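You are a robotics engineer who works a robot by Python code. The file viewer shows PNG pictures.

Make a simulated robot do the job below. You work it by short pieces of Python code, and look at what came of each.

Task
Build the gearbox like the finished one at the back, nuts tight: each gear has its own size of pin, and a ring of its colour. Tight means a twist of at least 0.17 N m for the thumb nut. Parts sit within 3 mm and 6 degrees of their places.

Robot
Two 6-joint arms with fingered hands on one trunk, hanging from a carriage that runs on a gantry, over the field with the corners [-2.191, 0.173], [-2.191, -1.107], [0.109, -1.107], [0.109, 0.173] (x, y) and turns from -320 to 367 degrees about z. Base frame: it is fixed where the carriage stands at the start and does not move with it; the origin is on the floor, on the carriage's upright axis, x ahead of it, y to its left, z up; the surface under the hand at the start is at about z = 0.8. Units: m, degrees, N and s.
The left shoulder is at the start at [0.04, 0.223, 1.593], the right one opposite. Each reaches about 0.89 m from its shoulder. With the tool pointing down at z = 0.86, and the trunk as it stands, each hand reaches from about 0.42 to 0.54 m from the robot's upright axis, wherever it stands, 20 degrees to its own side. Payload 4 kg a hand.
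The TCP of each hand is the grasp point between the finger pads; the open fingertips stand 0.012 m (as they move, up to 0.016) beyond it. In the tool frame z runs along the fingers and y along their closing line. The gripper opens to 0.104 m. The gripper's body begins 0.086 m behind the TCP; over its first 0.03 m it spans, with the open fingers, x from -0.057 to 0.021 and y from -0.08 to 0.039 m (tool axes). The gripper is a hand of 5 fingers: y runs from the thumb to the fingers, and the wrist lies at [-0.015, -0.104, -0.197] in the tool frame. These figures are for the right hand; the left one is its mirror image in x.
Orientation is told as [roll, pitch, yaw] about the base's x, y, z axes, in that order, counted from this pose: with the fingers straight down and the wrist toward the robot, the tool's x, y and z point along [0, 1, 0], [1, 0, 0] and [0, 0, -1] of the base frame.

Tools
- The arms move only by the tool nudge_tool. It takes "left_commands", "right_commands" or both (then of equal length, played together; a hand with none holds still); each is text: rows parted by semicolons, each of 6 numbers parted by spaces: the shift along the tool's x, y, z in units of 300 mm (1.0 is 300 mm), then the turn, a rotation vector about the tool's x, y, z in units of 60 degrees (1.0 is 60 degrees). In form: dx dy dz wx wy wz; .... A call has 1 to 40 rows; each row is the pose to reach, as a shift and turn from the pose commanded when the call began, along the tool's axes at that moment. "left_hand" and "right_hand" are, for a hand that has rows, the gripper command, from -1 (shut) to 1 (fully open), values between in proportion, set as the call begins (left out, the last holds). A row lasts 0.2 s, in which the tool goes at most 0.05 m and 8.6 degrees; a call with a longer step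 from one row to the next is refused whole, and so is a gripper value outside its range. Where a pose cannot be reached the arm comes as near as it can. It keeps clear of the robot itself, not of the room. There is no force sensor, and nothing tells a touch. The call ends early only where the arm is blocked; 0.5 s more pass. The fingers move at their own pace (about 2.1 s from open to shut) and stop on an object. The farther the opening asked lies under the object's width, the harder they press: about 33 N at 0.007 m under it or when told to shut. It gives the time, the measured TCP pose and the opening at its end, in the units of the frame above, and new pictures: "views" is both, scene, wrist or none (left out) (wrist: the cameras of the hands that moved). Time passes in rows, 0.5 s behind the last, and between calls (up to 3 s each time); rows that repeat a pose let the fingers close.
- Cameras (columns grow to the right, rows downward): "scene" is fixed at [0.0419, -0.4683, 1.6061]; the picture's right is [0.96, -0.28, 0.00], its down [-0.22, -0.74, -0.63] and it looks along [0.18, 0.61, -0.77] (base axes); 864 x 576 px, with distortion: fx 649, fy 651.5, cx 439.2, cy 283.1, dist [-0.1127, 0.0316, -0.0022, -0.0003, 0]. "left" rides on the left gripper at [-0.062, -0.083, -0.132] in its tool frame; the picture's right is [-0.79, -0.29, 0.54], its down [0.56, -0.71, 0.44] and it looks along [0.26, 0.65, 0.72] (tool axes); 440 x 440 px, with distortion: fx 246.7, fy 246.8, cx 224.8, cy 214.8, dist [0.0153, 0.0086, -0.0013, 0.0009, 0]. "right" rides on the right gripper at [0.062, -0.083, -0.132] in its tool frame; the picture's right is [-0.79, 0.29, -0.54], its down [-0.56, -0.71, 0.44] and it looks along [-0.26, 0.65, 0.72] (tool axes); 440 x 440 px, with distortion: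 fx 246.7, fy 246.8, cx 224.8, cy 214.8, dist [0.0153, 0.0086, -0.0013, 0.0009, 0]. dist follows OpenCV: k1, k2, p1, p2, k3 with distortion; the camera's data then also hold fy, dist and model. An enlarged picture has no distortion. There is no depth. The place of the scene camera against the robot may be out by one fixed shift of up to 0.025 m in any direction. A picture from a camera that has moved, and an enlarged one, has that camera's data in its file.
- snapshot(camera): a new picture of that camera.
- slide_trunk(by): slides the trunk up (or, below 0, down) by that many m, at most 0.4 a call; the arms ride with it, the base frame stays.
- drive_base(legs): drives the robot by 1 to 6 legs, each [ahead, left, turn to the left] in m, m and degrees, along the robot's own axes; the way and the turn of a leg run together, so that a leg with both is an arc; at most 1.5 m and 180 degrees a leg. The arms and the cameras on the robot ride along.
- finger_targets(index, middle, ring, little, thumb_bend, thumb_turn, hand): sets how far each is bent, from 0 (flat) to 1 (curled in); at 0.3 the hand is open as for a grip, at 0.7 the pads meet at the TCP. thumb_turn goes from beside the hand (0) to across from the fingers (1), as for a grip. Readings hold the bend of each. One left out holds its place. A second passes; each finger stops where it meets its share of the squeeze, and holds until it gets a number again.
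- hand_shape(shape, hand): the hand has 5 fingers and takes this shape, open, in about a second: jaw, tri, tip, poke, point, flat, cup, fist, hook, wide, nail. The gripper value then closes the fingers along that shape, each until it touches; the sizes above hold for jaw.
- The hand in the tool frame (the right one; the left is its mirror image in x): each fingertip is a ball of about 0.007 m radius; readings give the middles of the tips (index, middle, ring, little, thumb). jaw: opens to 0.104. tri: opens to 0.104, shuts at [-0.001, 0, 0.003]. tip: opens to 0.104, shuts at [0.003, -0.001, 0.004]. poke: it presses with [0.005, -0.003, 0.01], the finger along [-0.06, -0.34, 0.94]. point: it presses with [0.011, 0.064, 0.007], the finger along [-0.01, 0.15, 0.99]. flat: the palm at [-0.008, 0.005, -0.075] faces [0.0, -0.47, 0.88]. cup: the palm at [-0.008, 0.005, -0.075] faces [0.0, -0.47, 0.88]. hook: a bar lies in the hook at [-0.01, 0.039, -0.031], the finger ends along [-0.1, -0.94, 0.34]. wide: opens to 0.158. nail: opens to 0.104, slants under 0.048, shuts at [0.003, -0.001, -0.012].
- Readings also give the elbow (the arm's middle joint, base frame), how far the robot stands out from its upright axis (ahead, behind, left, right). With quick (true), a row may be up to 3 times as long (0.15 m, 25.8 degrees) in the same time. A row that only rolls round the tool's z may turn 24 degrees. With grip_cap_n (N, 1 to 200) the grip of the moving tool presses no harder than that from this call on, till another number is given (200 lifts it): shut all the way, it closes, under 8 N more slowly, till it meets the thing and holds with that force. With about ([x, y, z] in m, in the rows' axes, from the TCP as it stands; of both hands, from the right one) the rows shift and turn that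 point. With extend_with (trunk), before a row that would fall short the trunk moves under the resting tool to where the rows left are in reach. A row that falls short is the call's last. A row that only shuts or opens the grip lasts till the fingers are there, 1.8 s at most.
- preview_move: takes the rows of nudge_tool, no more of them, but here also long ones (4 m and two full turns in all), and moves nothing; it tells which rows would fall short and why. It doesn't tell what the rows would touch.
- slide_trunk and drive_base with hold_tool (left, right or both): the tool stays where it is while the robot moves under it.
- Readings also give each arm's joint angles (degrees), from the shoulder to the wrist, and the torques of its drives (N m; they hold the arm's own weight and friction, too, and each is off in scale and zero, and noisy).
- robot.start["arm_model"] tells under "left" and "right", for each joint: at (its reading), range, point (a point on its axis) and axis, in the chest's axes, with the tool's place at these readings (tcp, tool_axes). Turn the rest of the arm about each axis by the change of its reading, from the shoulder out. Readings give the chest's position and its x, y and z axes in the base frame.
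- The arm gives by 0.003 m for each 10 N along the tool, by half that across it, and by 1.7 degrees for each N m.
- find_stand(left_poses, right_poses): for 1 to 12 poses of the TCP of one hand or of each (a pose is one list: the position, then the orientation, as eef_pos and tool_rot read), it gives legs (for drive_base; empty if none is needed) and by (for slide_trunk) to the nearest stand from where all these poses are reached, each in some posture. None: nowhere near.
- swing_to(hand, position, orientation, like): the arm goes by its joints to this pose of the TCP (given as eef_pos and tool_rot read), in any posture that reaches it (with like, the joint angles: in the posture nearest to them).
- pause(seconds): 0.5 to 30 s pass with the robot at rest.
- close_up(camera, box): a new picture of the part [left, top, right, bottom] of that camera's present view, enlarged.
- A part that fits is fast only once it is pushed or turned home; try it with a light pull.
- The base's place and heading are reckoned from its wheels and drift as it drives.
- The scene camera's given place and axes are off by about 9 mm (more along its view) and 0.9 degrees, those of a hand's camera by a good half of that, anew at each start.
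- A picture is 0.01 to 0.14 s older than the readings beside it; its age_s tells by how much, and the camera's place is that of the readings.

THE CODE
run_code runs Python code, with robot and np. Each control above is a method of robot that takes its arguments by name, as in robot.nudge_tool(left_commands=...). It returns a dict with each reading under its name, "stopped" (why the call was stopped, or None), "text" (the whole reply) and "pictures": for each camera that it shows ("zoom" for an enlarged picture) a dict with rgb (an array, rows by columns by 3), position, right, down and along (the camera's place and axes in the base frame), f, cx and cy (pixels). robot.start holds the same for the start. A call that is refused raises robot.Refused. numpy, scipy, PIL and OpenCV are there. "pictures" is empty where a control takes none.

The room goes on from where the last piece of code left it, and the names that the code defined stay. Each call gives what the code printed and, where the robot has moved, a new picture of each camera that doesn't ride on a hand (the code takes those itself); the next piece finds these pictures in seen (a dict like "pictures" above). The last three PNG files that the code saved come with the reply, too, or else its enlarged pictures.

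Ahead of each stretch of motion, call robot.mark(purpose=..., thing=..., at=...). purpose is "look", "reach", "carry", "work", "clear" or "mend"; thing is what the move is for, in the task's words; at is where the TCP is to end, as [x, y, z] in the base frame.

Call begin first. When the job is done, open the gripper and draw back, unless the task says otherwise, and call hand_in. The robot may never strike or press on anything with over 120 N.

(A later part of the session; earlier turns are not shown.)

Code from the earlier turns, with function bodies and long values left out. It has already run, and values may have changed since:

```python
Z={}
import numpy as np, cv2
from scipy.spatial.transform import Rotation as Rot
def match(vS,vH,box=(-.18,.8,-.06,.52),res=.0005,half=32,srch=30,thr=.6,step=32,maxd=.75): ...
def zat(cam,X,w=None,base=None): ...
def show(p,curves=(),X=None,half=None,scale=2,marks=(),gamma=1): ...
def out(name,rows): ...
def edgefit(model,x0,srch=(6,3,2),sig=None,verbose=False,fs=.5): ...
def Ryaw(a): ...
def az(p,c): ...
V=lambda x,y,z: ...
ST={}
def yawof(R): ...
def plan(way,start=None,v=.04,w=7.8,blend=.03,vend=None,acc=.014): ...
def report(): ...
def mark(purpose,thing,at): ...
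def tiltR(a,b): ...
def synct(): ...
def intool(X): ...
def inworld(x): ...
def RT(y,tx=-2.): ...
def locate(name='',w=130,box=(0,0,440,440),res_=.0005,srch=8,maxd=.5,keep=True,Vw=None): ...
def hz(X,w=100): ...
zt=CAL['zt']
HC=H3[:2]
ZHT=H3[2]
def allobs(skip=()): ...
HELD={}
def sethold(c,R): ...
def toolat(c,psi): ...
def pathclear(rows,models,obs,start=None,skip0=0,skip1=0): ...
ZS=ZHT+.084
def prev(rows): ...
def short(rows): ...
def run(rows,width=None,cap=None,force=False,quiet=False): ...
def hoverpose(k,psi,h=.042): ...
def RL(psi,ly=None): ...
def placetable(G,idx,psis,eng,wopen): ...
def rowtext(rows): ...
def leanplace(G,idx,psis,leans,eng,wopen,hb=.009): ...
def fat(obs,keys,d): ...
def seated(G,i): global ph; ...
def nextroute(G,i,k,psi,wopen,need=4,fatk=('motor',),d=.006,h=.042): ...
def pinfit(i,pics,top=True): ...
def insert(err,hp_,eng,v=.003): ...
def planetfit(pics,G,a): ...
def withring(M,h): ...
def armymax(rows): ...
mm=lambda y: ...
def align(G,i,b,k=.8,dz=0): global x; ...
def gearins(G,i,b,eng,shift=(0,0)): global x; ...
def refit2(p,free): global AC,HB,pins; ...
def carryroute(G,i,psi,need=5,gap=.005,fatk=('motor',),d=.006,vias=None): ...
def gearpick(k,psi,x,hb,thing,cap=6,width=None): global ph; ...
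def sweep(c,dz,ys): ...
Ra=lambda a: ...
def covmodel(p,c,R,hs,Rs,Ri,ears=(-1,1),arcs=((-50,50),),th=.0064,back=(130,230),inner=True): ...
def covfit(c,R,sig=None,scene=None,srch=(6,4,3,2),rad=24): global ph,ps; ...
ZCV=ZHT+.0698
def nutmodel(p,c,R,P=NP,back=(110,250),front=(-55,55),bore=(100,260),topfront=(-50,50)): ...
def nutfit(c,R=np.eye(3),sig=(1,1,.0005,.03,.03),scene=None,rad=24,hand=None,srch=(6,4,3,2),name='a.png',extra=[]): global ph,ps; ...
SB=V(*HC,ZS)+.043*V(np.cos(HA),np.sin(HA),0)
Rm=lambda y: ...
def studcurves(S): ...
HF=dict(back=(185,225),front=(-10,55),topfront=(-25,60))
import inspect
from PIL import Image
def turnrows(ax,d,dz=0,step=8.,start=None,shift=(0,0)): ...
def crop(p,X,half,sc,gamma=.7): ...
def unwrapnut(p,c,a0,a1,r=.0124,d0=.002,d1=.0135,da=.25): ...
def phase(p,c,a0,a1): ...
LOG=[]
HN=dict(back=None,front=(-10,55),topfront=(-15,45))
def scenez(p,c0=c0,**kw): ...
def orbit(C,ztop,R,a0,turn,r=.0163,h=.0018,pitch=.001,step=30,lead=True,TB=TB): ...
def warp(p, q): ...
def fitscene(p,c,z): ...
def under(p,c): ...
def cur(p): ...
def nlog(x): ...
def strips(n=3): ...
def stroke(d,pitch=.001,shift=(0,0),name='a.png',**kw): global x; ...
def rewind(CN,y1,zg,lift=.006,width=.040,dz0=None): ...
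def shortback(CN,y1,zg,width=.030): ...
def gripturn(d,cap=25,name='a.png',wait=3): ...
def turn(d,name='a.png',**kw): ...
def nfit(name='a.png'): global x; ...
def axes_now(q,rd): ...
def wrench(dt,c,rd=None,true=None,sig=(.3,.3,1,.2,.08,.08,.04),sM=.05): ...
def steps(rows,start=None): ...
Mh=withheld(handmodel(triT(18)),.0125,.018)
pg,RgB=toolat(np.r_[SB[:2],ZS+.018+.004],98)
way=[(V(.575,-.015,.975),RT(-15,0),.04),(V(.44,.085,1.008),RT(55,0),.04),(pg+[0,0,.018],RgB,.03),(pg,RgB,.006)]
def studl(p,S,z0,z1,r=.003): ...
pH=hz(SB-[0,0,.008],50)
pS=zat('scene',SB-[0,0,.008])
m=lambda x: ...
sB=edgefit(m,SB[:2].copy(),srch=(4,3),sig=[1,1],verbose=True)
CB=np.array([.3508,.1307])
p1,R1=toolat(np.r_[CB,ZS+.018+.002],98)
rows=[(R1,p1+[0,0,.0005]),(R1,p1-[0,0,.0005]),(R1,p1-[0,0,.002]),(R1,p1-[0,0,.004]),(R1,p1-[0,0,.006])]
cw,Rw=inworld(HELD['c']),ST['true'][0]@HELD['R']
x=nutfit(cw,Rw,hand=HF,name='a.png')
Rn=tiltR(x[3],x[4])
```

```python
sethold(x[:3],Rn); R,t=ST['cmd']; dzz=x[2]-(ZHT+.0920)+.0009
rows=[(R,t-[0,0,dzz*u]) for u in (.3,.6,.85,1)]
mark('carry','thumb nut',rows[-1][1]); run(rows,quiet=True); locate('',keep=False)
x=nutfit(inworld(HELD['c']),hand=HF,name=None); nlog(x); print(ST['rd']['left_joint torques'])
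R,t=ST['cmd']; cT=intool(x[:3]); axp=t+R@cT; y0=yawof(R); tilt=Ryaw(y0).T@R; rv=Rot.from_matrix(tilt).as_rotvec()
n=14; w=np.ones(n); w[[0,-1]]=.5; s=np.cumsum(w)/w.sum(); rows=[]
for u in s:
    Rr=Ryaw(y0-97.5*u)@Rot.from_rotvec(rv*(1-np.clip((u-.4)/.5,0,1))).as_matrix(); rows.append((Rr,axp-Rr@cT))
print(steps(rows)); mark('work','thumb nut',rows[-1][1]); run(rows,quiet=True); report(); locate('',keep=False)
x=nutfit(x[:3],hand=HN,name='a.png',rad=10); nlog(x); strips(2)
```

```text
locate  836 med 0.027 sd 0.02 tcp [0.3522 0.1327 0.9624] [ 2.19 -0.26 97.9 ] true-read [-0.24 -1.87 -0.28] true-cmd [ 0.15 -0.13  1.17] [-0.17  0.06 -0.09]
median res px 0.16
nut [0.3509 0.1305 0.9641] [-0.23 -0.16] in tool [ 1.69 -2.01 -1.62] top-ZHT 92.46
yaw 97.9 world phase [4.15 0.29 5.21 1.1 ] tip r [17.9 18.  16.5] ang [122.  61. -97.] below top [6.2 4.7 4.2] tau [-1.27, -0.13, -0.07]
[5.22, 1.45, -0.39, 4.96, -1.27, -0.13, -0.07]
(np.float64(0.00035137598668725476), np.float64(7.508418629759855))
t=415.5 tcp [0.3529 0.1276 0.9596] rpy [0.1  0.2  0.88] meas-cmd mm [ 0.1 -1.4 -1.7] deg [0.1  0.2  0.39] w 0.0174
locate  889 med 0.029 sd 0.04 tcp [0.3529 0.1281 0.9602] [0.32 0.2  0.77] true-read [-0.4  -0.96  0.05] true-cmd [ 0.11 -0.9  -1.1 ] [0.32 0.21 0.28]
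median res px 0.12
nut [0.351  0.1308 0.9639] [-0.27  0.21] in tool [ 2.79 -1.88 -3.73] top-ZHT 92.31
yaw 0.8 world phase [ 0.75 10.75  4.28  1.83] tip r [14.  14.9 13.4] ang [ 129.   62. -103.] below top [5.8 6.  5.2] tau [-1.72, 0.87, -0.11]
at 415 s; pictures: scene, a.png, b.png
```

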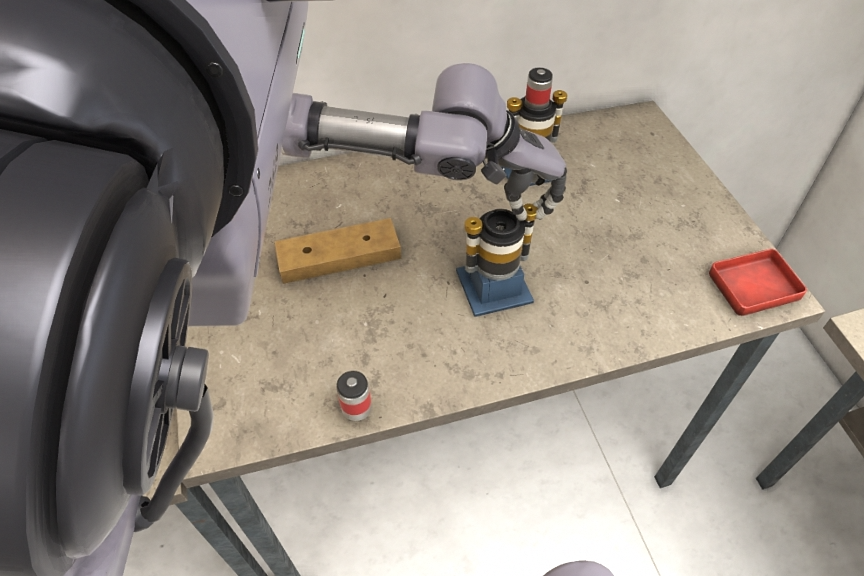

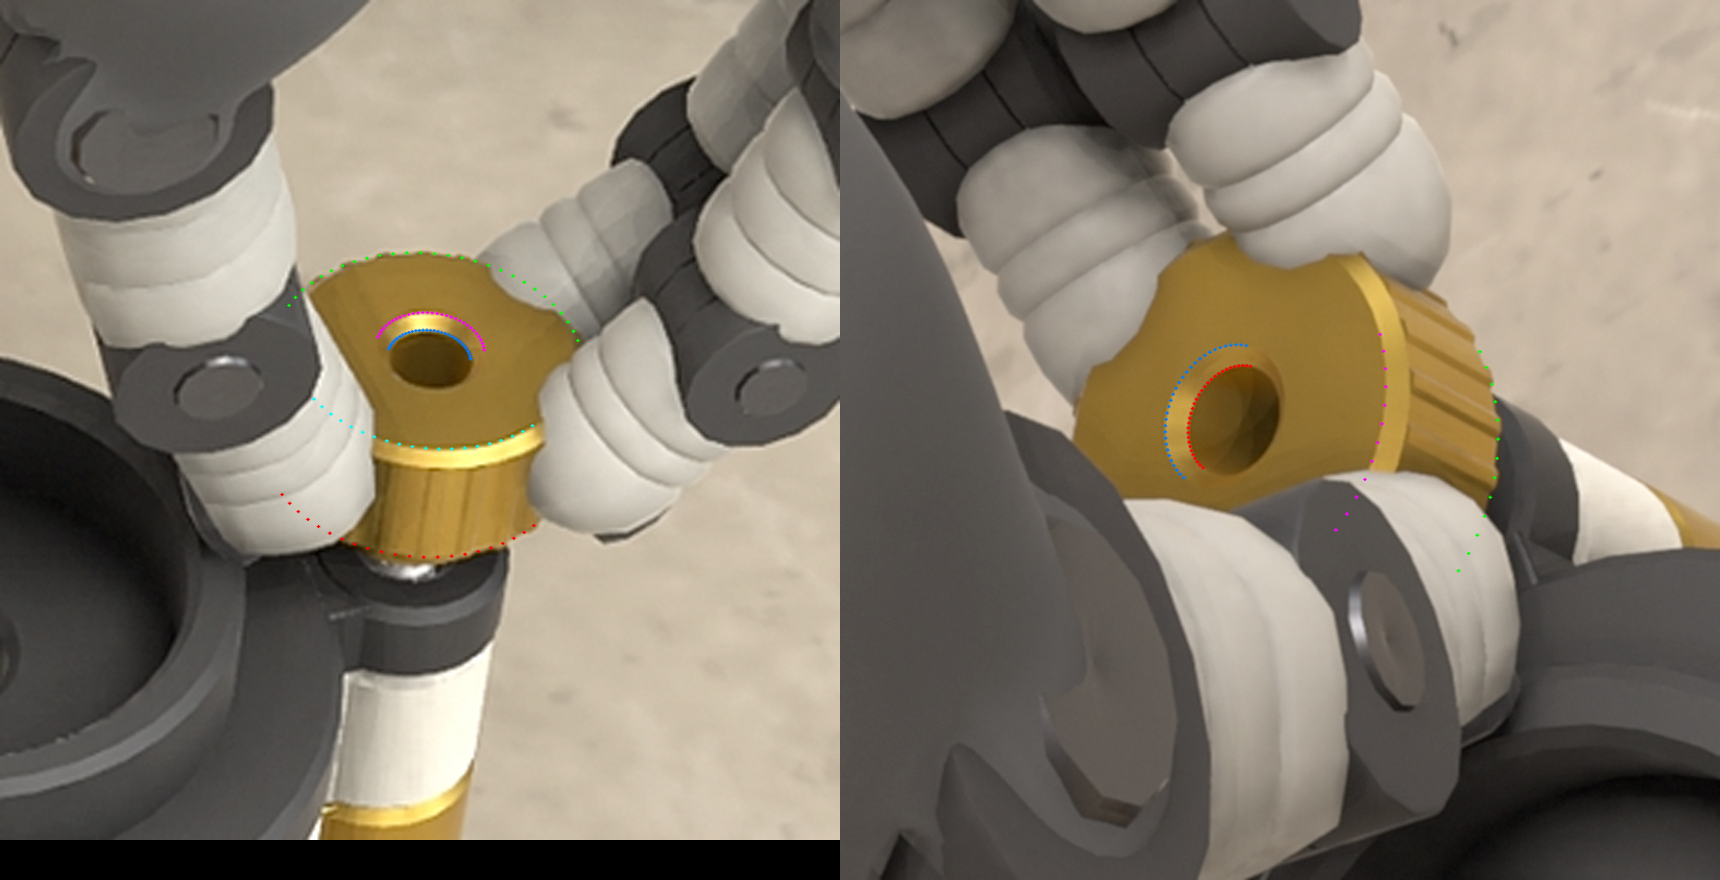

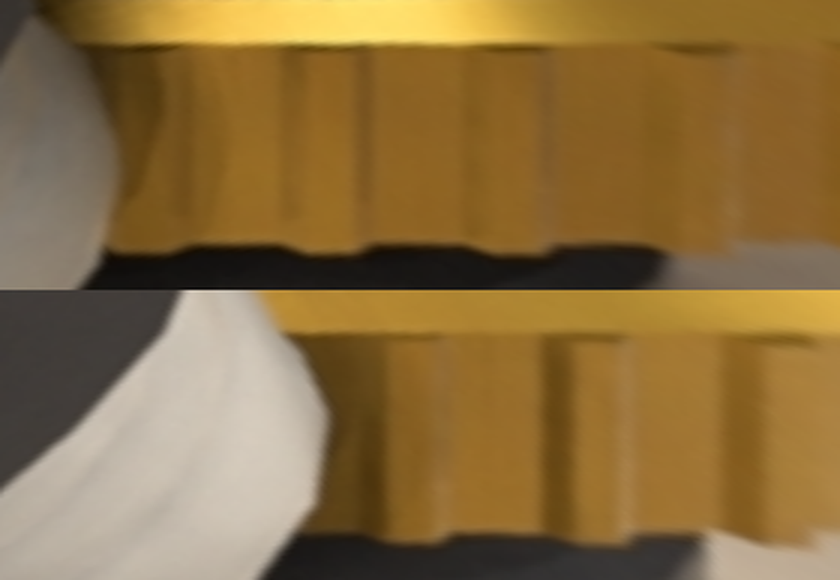

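```python
def stroke(d,pitch=.001,shift=(0,0),name='a.png',**kw):
    global x
    R,t=ST['cmd']; ax=t+R@intool(x[:3]); rows=turnrows(ax,d,dz=pitch*d/360,shift=shift,step=8.3)
    mark('work','thumb nut',rows[-1][1]); run(rows,quiet=True,**kw); report(); locate('',keep=False)
    x=nutfit(x[:3]+[0,0,-.0002],hand=dict(back=None,front=(10,55),topfront=(0,45)),name=name,rad=10); nlog(x)
stroke(-138,pitch=0,shift=(0,.0003),width=0,cap=15); strips(3)
```

```text
t=419.6 tcp [0.3457 0.1303 0.9608] rpy [   0.1    -0.6  -137.22] meas-cmd mm [-1.9 -2.6 -0.5] deg [-0.48  0.37  0.29] w 0.0
locate  695 med 0.035 sd 0.04 tcp [0.3465 0.1276 0.9606] [   0.33   -0.6  -137.26] true-read [-0.   -0.48  0.16] true-cmd [-1.13 -5.27 -0.69] [-0.64  0.22  0.25]
median res px 0.13
nut [0.3502 0.1296 0.9637] [-0.19  0.11] in tool [ 1.05 -4.12 -3.21] top-ZHT 92.15
yaw -137.3 world phase [4.62 0.87 2.55 0.1 ] tip r [ 9.1 10.8 13. ] ang [140.  35.  89.] below top [6.6 5.1 0. ] tau [-1.93, -0.12, -0.09]
at 420 s; pictures: scene, a.png, b.png
```

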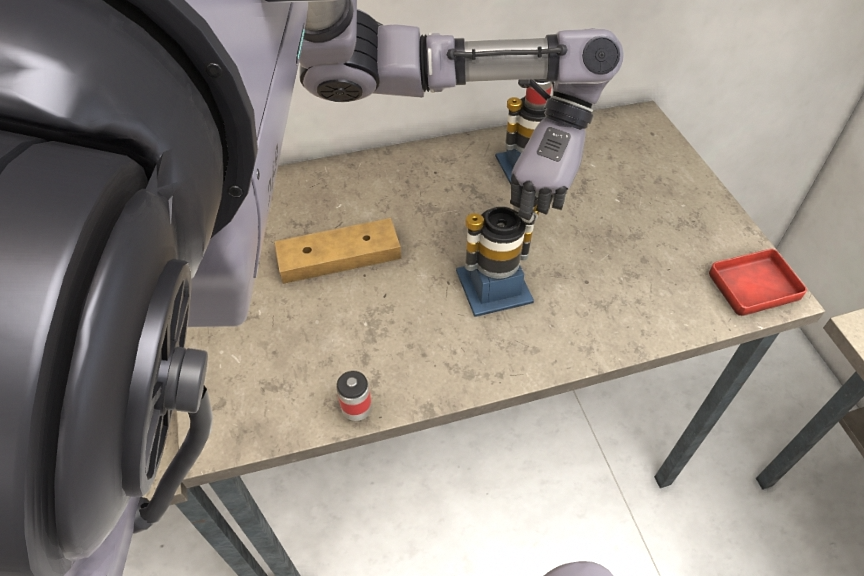

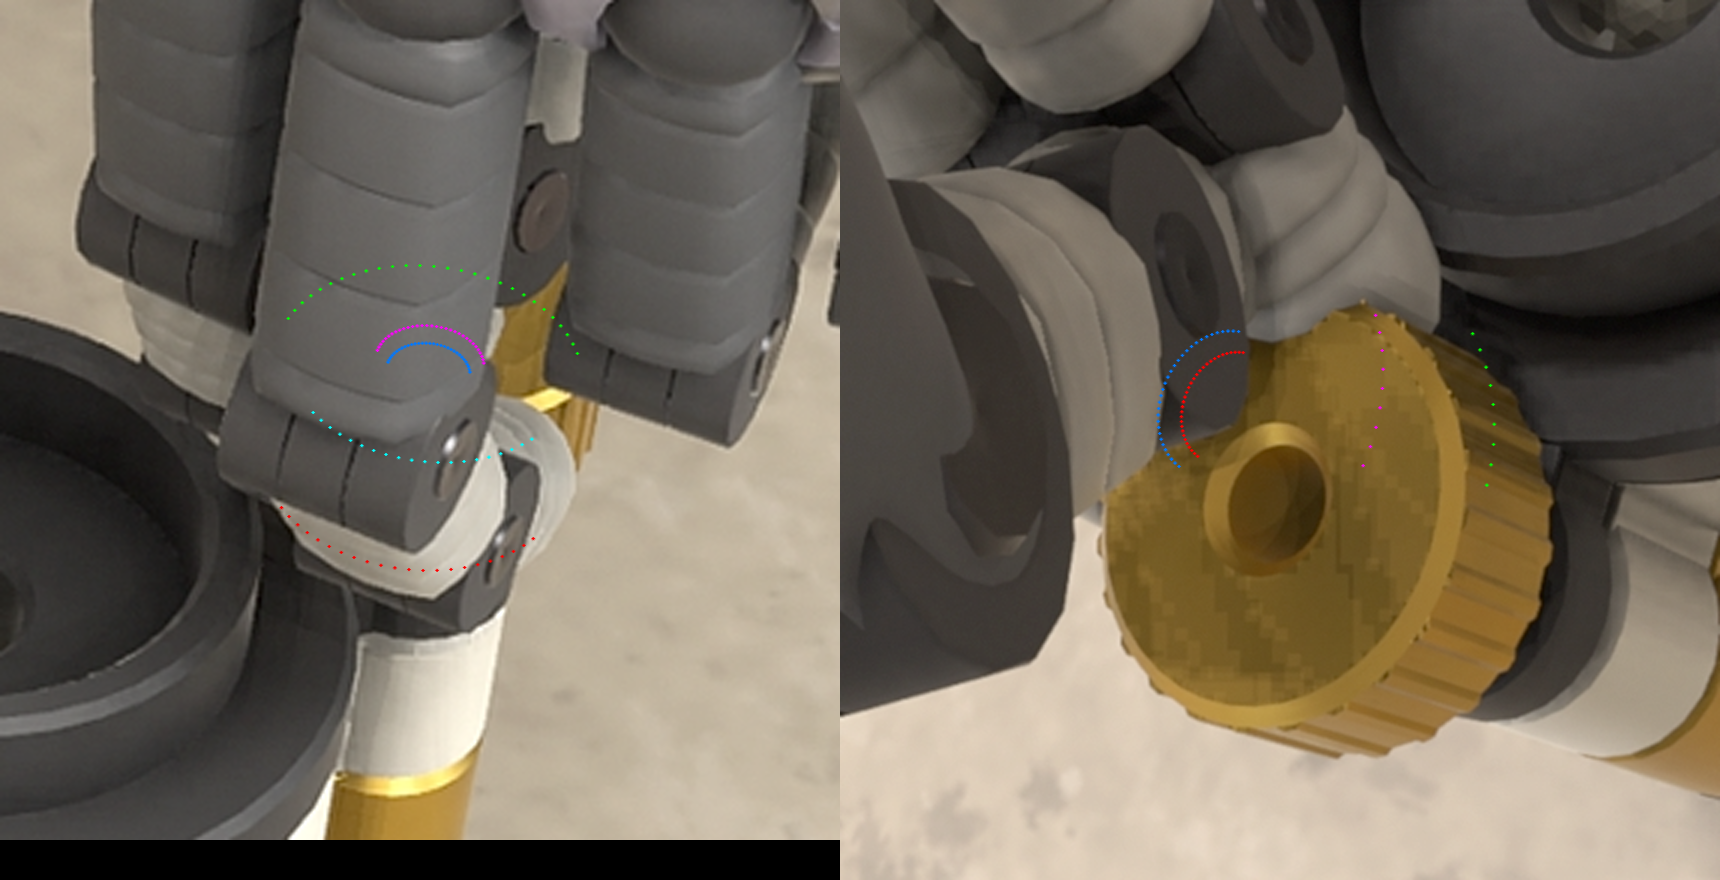

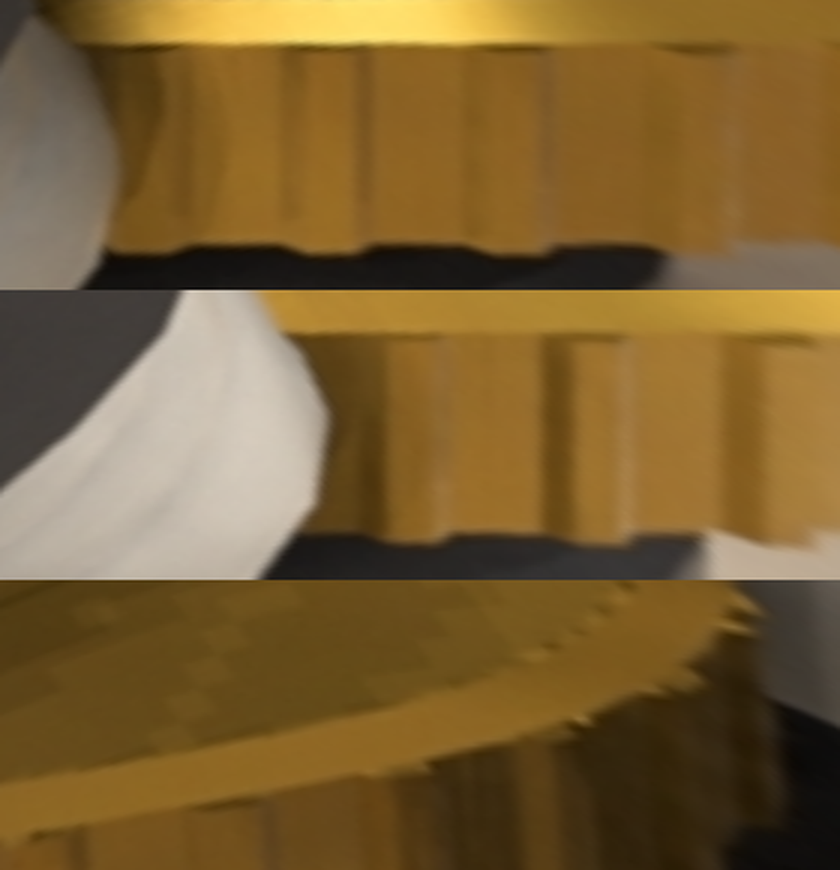

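```python
LOG.pop()
print({k:v for k,v in ST['rd'].items() if k.startswith('left')})
pH=zat('scene',np.r_[HC[:2],zt+.055]); o=warp(pH,Z['housing']); a=pH['rgb']
mix=np.stack([g_(o) if False else o.astype(float).mean(-1),a.astype(float).mean(-1),a.astype(float).mean(-1)],-1).clip(0,255).astype(np.uint8)
Image.fromarray(np.hstack([a,mix])).save('a.png')
p2=zat('scene',np.r_[HC[:2],ZCV]); out('b.png',[[show(p2,cur(p2),np.r_[HC[:2],ZCV-.005],280,3,gamma=.7)]])
hr=robot.snapshot(camera='left')['pictures']['left']; Image.fromarray(hr['rgb']).resize((1100,1100),Image.LANCZOS).save('h.png')
```

```text
{'left_eef_pos': [0.3459, 0.1296, 0.9608], 'left_tool_rot': [0.1, -0.6, -137.2], 'left_gripper_width': 0.0, 'left_shape': 'tri', 'left_bend': [0.71, 0.72, 1.0, 1.0, 0.79, 1.0], 'left_fingertips': [[-0.0059, 0.0018, 0.0034], [0.0099, 0.0021, 0.0019], [0.0269, -0.0042, -0.0662], [0.0425, -0.0068, -0.0702], [0.0013, 0.0089, -0.0032]], 'left_joint angles': [-1.3, 29.9, 0.0, 96.0, 64.4, -110.9, -112.5], 'left_joint torques': [9.12, 12.19, -0.45, 4.48, -1.93, -0.12, -0.09], 'left_elbow': [0.1159, 0.221, 1.1983], "left joints allow a turn about the tool's z of": [0.0, -250.0]}
at 420 s; pictures: a.png, b.png, h.png
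```

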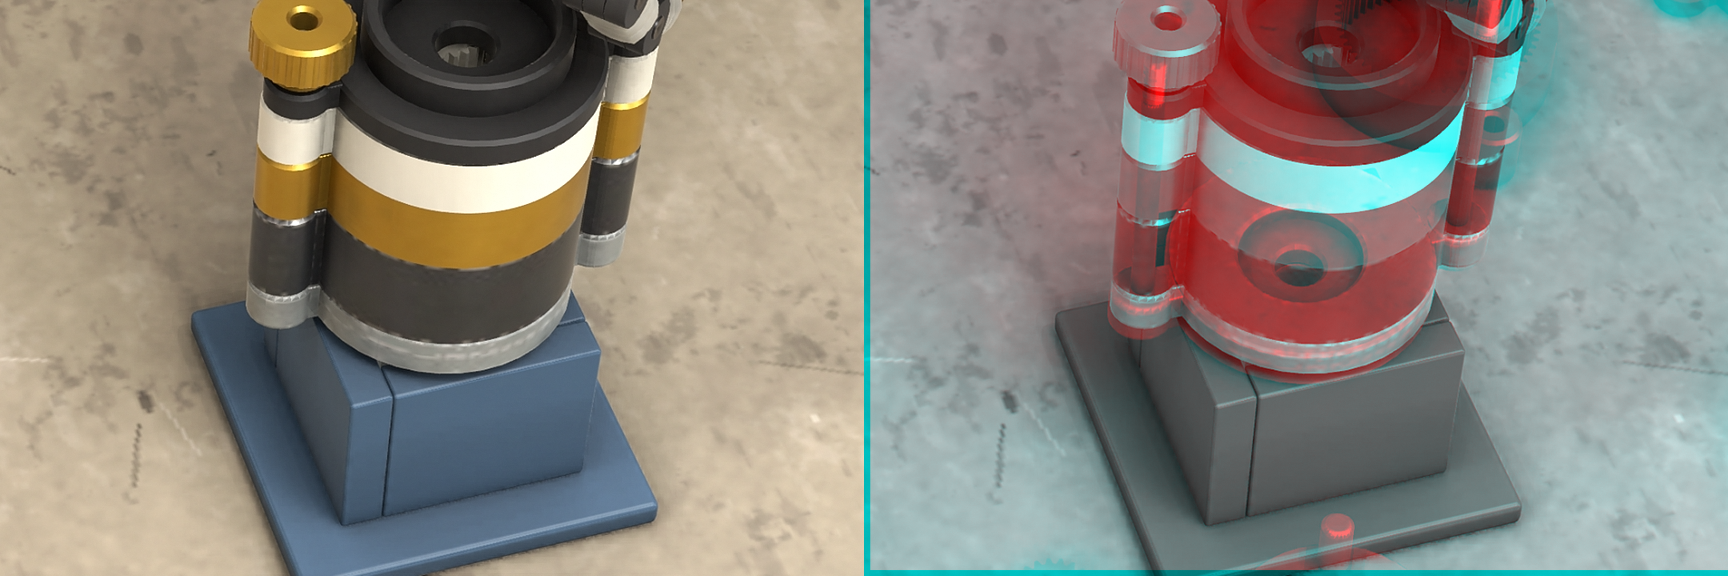

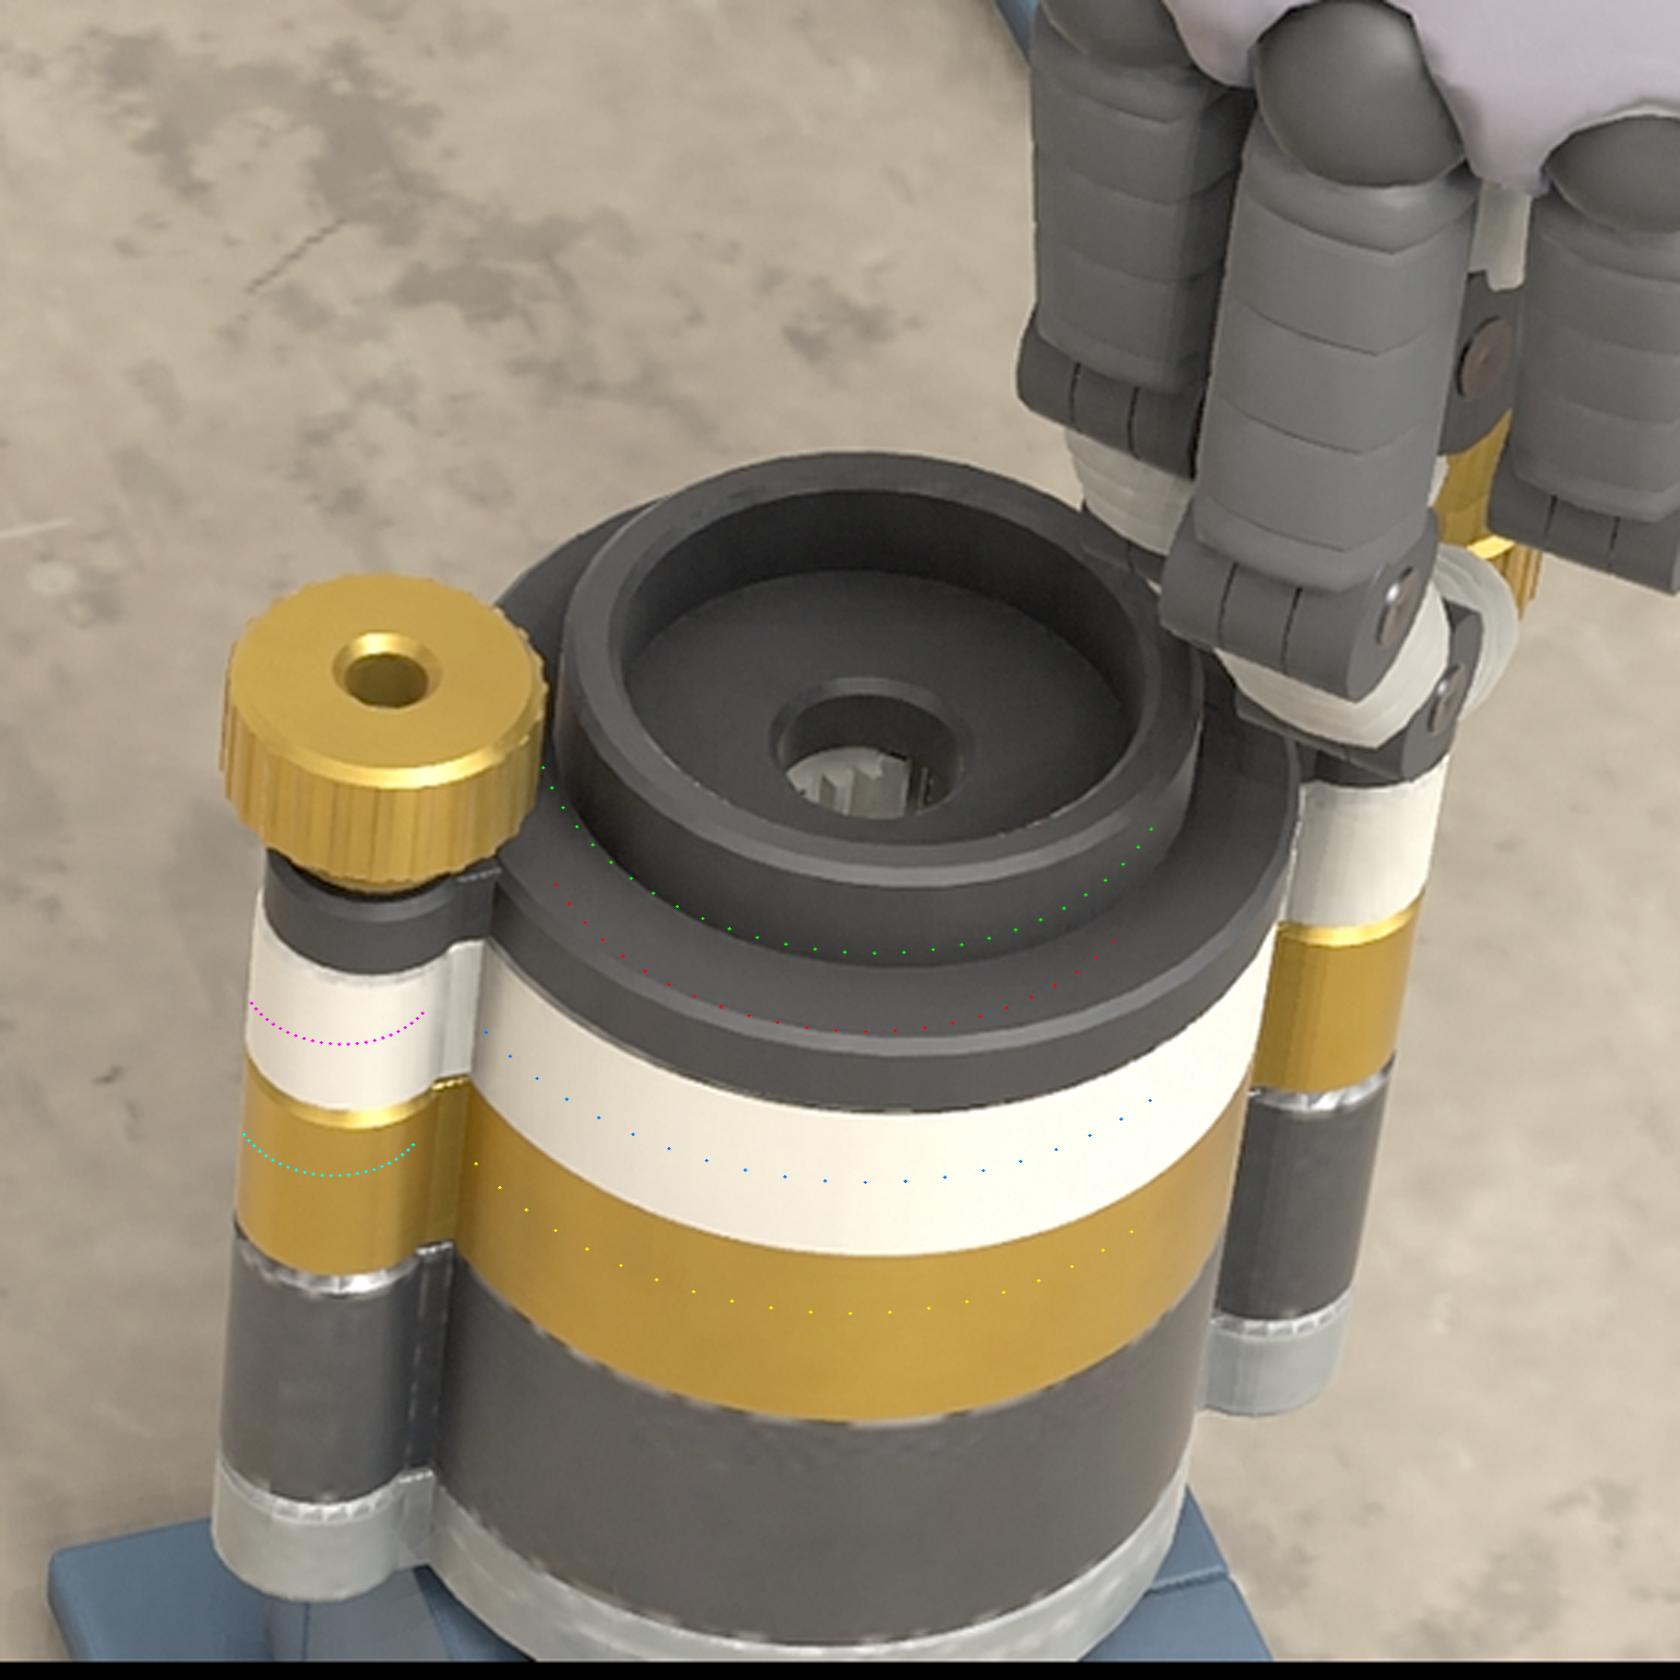

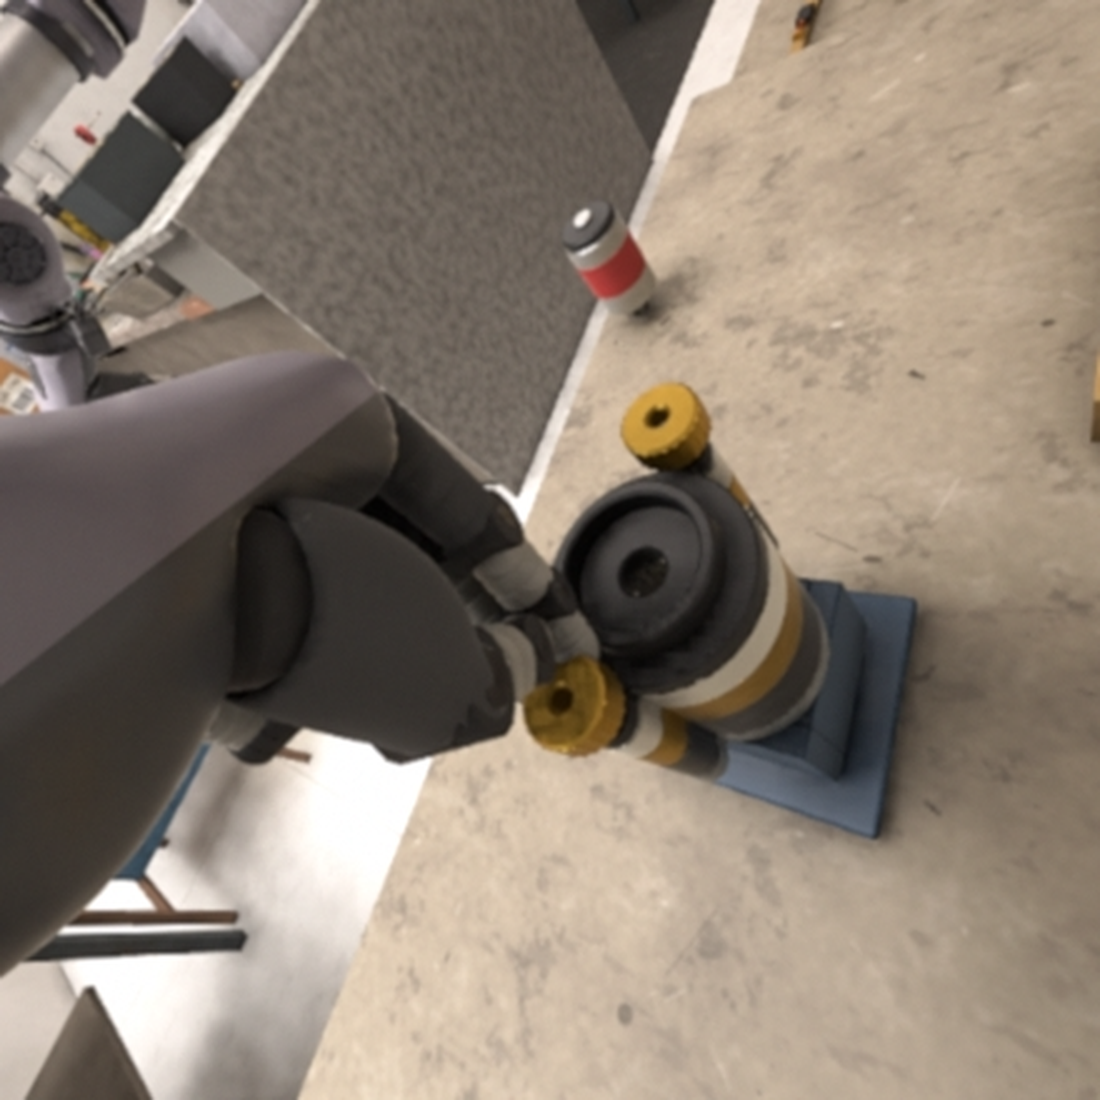

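```python
R,t=ST['cmd']; ty=R[:,1]*[1,1,0]; dv=(ST['true'][1]-t)*[1,1,0]
rows=[(R,t+.3*dv),(R,t+.8*dv),(R,t+dv+.002*ty+[0,0,.0005]),(R,t+dv+.0045*ty+[0,0,.0015])]
mark('mend','thumb nut',rows[-1][1]); run(rows,cap=2,quiet=True); report(); locate('',keep=False)
print({k:v for k,v in ST['rd'].items() if k in('left_fingertips','left_joint torques','left_bend')})
def housing(name='a.png'):
    pH=zat('scene',np.r_[HC[:2],zt+.075]); o=warp(pH,Z['housing']); a=pH['rgb']
    mix=np.stack([o.astype(float).mean(-1),a.astype(float).mean(-1),a.astype(float).mean(-1)],-1).clip(0,255).astype(np.uint8)
    p2=zat('scene',np.r_[HC[:2],ZCV]); out(name,[[show(p2,cur(p2),np.r_[HC[:2],ZCV-.005],280,1.6,gamma=.7),np.ascontiguousarray(mix[:,100:760])]])
housing()
hp=hz(np.r_[CB,ZHT+.088],110); out('h.png',[[show(hp,nutmodel(hp,np.r_[CB,ZHT+.092],np.eye(3)),scale=2,gamma=.8)]])
```

```text
t=420.9 tcp [0.3432 0.1245 0.9626] rpy [   0.      0.   -137.42] meas-cmd mm [ 0.  -0.1 -0.2] deg [0.   0.   0.09] w 0.0
locate  699 med 0.032 sd 0.04 tcp [0.3432 0.123  0.9633] [   0.12   -0.04 -137.45] true-read [-0.14 -1.03 -1.  ] true-cmd [ 0.07 -1.52  0.54] [-0.12 -0.05  0.06]
{'left_bend': [0.71, 0.71, 0.99, 1.0, 0.76, 1.0], 'left_fingertips': [[-0.0059, 0.0029, 0.0028], [0.0095, 0.0021, 0.0034], [0.0275, -0.0062, -0.0615], [0.0427, -0.0087, -0.0667], [0.0012, 0.0038, -0.002]], 'left_joint torques': [6.9, 9.26, -0.4, 4.05, -0.57, 0.12, -0.15]}
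at 421 s; pictures: scene, a.png, h.png
```

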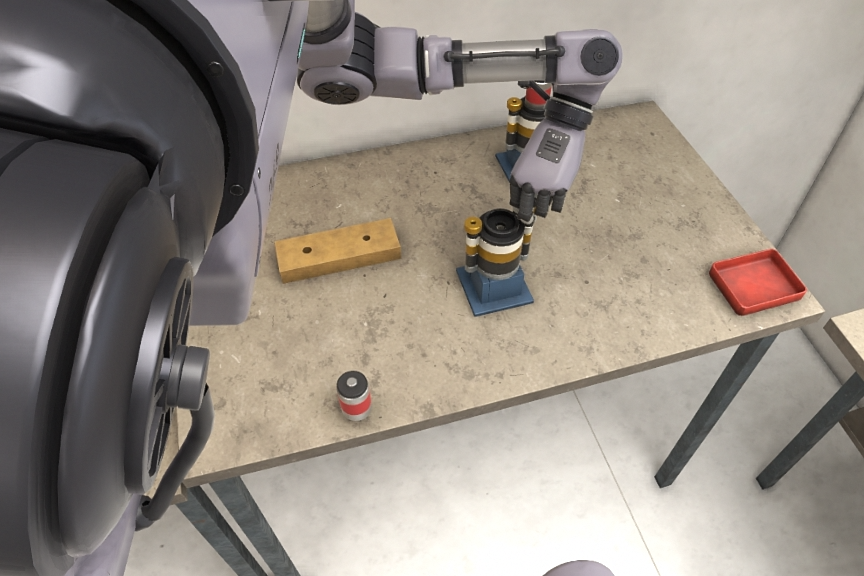

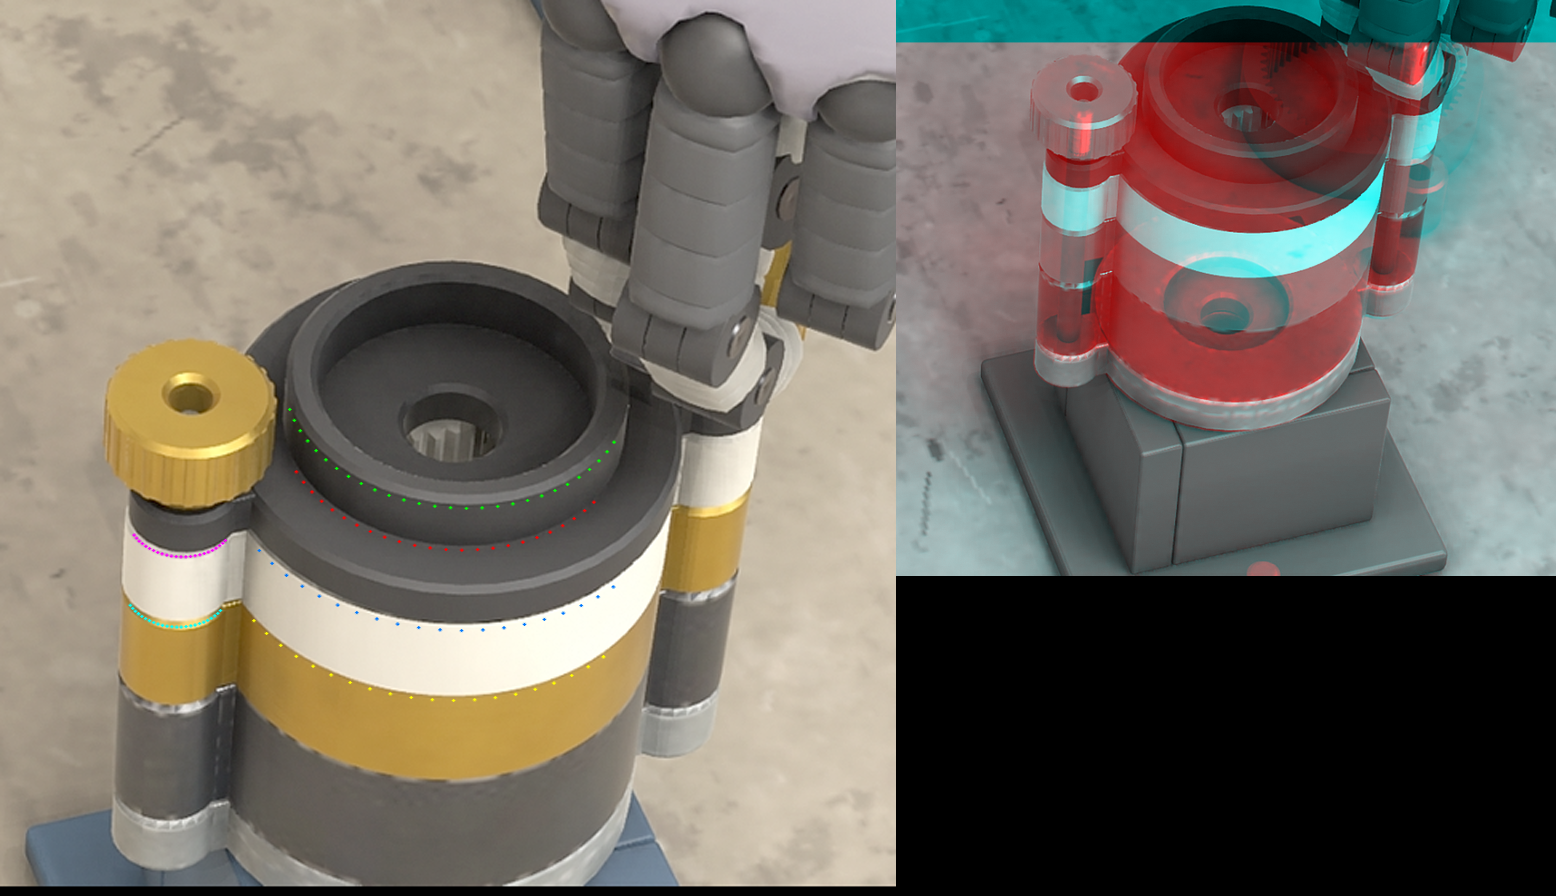

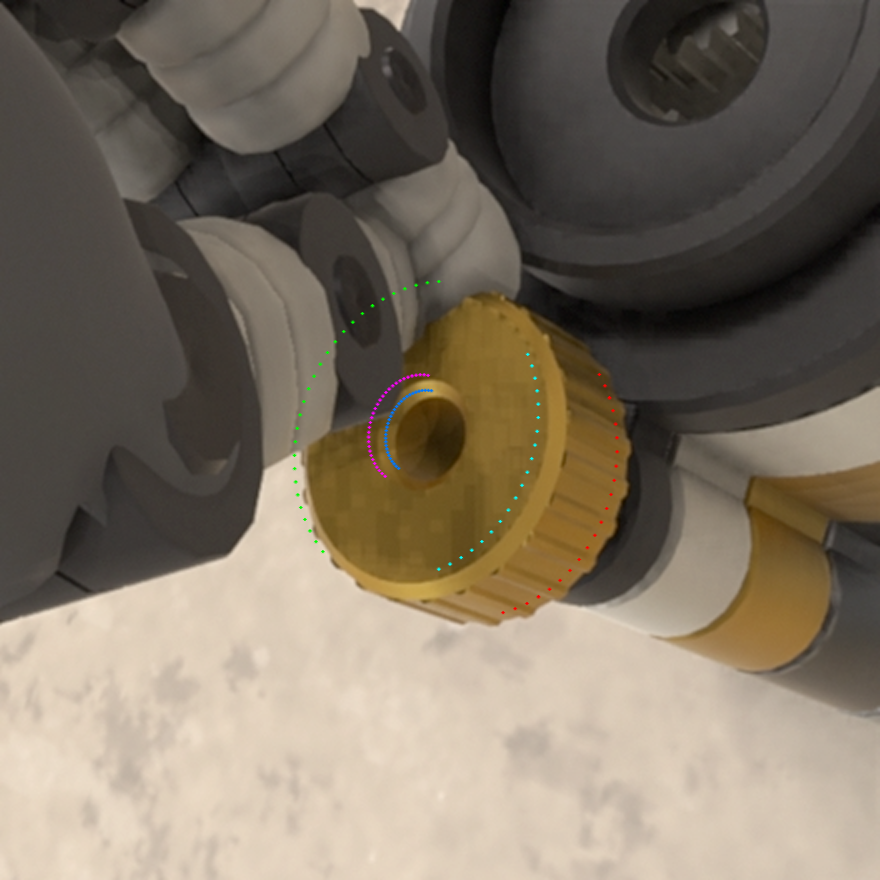

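```python
R,t=ST['cmd']
rows=[(R,t+.002*ty+[0,0,.0015]),(R,t+.0035*ty+[0,0,.005]),(R,t+.004*ty+[0,0,.011]),(R,t+.004*ty+[0,0,.018])]
mark('mend','thumb nut',rows[-1][1]); run(rows,quiet=True); report(); locate('',keep=False)
print({k:v for k,v in ST['rd'].items() if k in('left_fingertips','left_joint torques','left_bend')})
housing('b.png')
x=nutfit(np.r_[CB,ZHT+.092],hand=dict(back=None,front=(-40,55),topfront=(-40,55)),name='a.png')
```

```text
t=422.1 tcp [0.3399 0.1218 0.9805] rpy [  -0.1     0.1  -137.32] meas-cmd mm [-0.3 -0.1 -0.3] deg [ 0.14 -0.01  0.19] w 0.0
Traceback (most recent call last):
  File "code258", line 3, in <module>
    mark('mend','thumb nut',rows[-1][1]); run(rows,quiet=True); report(); locate('',keep=False)
                                                                          ~~~~~~^^^^^^^^^^^^^^^
  File "code35", line 11, in locate
    m,_,_=match(VS,Vw,box=bx,res=res_,srch=srch,thr=.8,maxd=maxd,half=20,step=16)
          ~~~~~^^^^^^^^^^^^^^^^^^^^^^^^^^^^^^^^^^^^^^^^^^^^^^^^^^^^^^^^^^^^^^^^^^
TypeError: 'dict' object is not callable
at 422 s; pictures: scene, 3603_zoom.png, 3604_zoom.png, 3605_zoom.png
```

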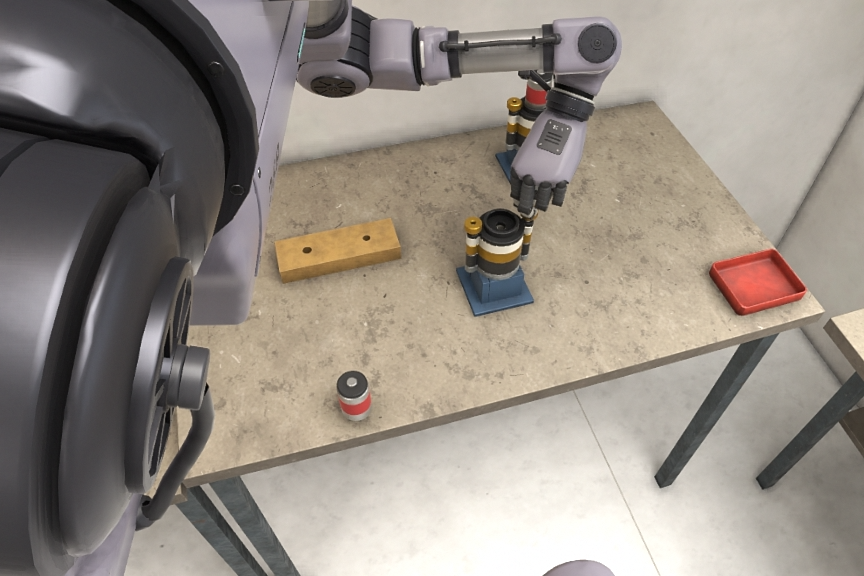

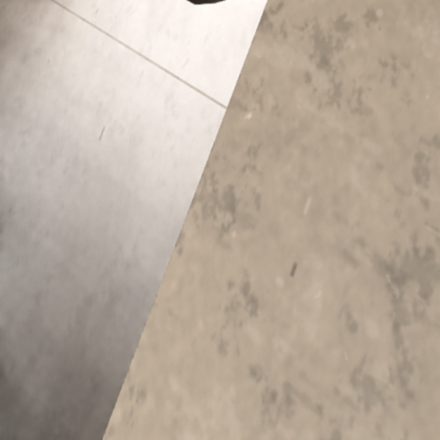

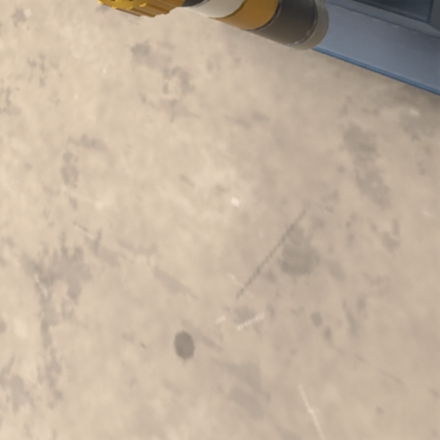

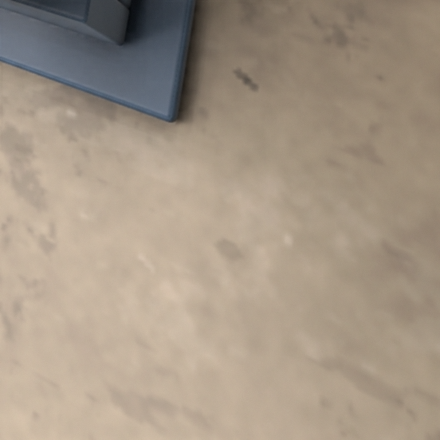

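```python
import dis,gc,types,linecache
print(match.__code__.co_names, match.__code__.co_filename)
print([ (f.__name__,f.__code__.co_filename) for f in gc.get_objects() if isinstance(f,types.FunctionType) and f.__name__=='hp'])
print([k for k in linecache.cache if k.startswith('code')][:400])
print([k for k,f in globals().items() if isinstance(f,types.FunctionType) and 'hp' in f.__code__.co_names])
ins=list(dis.get_instructions(match))
for i,a in enumerate(ins):
    if a.argval=='hp': print([ (b.opname,b.argval) for b in ins[max(0,i-3):i+16]])
```

```text
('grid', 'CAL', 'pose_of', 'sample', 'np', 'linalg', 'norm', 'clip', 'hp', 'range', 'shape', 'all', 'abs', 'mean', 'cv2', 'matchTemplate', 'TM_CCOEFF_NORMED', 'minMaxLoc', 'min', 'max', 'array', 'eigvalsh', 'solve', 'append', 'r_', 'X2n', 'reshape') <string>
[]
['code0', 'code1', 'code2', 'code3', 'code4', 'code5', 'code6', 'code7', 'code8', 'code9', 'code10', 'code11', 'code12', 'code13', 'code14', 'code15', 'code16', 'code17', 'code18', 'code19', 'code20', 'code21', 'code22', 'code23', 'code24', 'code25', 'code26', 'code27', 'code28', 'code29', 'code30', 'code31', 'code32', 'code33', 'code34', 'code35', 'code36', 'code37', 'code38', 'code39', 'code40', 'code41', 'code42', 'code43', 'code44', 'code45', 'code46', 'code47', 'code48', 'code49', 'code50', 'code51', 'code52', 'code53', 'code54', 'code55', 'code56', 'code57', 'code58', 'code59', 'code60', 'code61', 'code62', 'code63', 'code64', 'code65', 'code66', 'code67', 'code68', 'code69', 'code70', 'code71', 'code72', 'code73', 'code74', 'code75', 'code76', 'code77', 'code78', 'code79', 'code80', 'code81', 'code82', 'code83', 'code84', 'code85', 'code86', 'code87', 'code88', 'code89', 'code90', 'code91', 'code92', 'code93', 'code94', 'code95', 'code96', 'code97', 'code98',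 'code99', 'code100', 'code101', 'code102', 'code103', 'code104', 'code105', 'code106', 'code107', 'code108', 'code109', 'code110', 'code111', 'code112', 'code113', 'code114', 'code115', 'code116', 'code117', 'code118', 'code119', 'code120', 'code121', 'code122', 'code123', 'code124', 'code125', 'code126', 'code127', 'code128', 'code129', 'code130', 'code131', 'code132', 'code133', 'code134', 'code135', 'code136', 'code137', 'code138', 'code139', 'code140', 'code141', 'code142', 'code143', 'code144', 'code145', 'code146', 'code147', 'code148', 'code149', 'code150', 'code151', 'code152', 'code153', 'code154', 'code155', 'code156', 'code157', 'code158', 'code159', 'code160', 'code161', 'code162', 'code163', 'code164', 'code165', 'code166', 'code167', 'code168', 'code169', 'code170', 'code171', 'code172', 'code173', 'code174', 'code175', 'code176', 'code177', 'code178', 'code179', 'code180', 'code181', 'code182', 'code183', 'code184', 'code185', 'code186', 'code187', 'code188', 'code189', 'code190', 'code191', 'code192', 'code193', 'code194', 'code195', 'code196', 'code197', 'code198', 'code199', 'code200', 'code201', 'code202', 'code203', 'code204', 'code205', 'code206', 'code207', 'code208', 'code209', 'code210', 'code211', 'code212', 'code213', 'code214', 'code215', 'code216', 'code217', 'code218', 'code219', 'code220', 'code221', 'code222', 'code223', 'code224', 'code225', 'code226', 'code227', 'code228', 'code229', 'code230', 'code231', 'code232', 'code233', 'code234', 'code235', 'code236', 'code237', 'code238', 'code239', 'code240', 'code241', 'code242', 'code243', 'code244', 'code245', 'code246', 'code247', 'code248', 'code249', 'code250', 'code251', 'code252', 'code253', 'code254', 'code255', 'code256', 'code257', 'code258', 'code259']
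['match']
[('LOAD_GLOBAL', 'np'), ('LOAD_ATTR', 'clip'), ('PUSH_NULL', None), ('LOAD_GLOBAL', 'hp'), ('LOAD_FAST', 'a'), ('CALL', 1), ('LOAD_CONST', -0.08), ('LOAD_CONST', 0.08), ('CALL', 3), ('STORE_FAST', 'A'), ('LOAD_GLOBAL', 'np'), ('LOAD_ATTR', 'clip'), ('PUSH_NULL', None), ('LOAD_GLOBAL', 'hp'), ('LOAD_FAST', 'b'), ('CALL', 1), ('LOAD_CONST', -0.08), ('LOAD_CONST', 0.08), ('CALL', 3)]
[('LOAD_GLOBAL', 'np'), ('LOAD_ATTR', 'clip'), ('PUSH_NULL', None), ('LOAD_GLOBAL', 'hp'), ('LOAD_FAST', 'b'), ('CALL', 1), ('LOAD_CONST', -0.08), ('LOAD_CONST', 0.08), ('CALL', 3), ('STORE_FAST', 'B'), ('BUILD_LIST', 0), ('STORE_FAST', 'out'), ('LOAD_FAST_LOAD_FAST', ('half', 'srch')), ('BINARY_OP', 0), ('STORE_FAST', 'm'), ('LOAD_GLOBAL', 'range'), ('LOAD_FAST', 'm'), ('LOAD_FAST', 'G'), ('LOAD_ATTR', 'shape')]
at 422 s; pictures: none, as the robot has not moved
```

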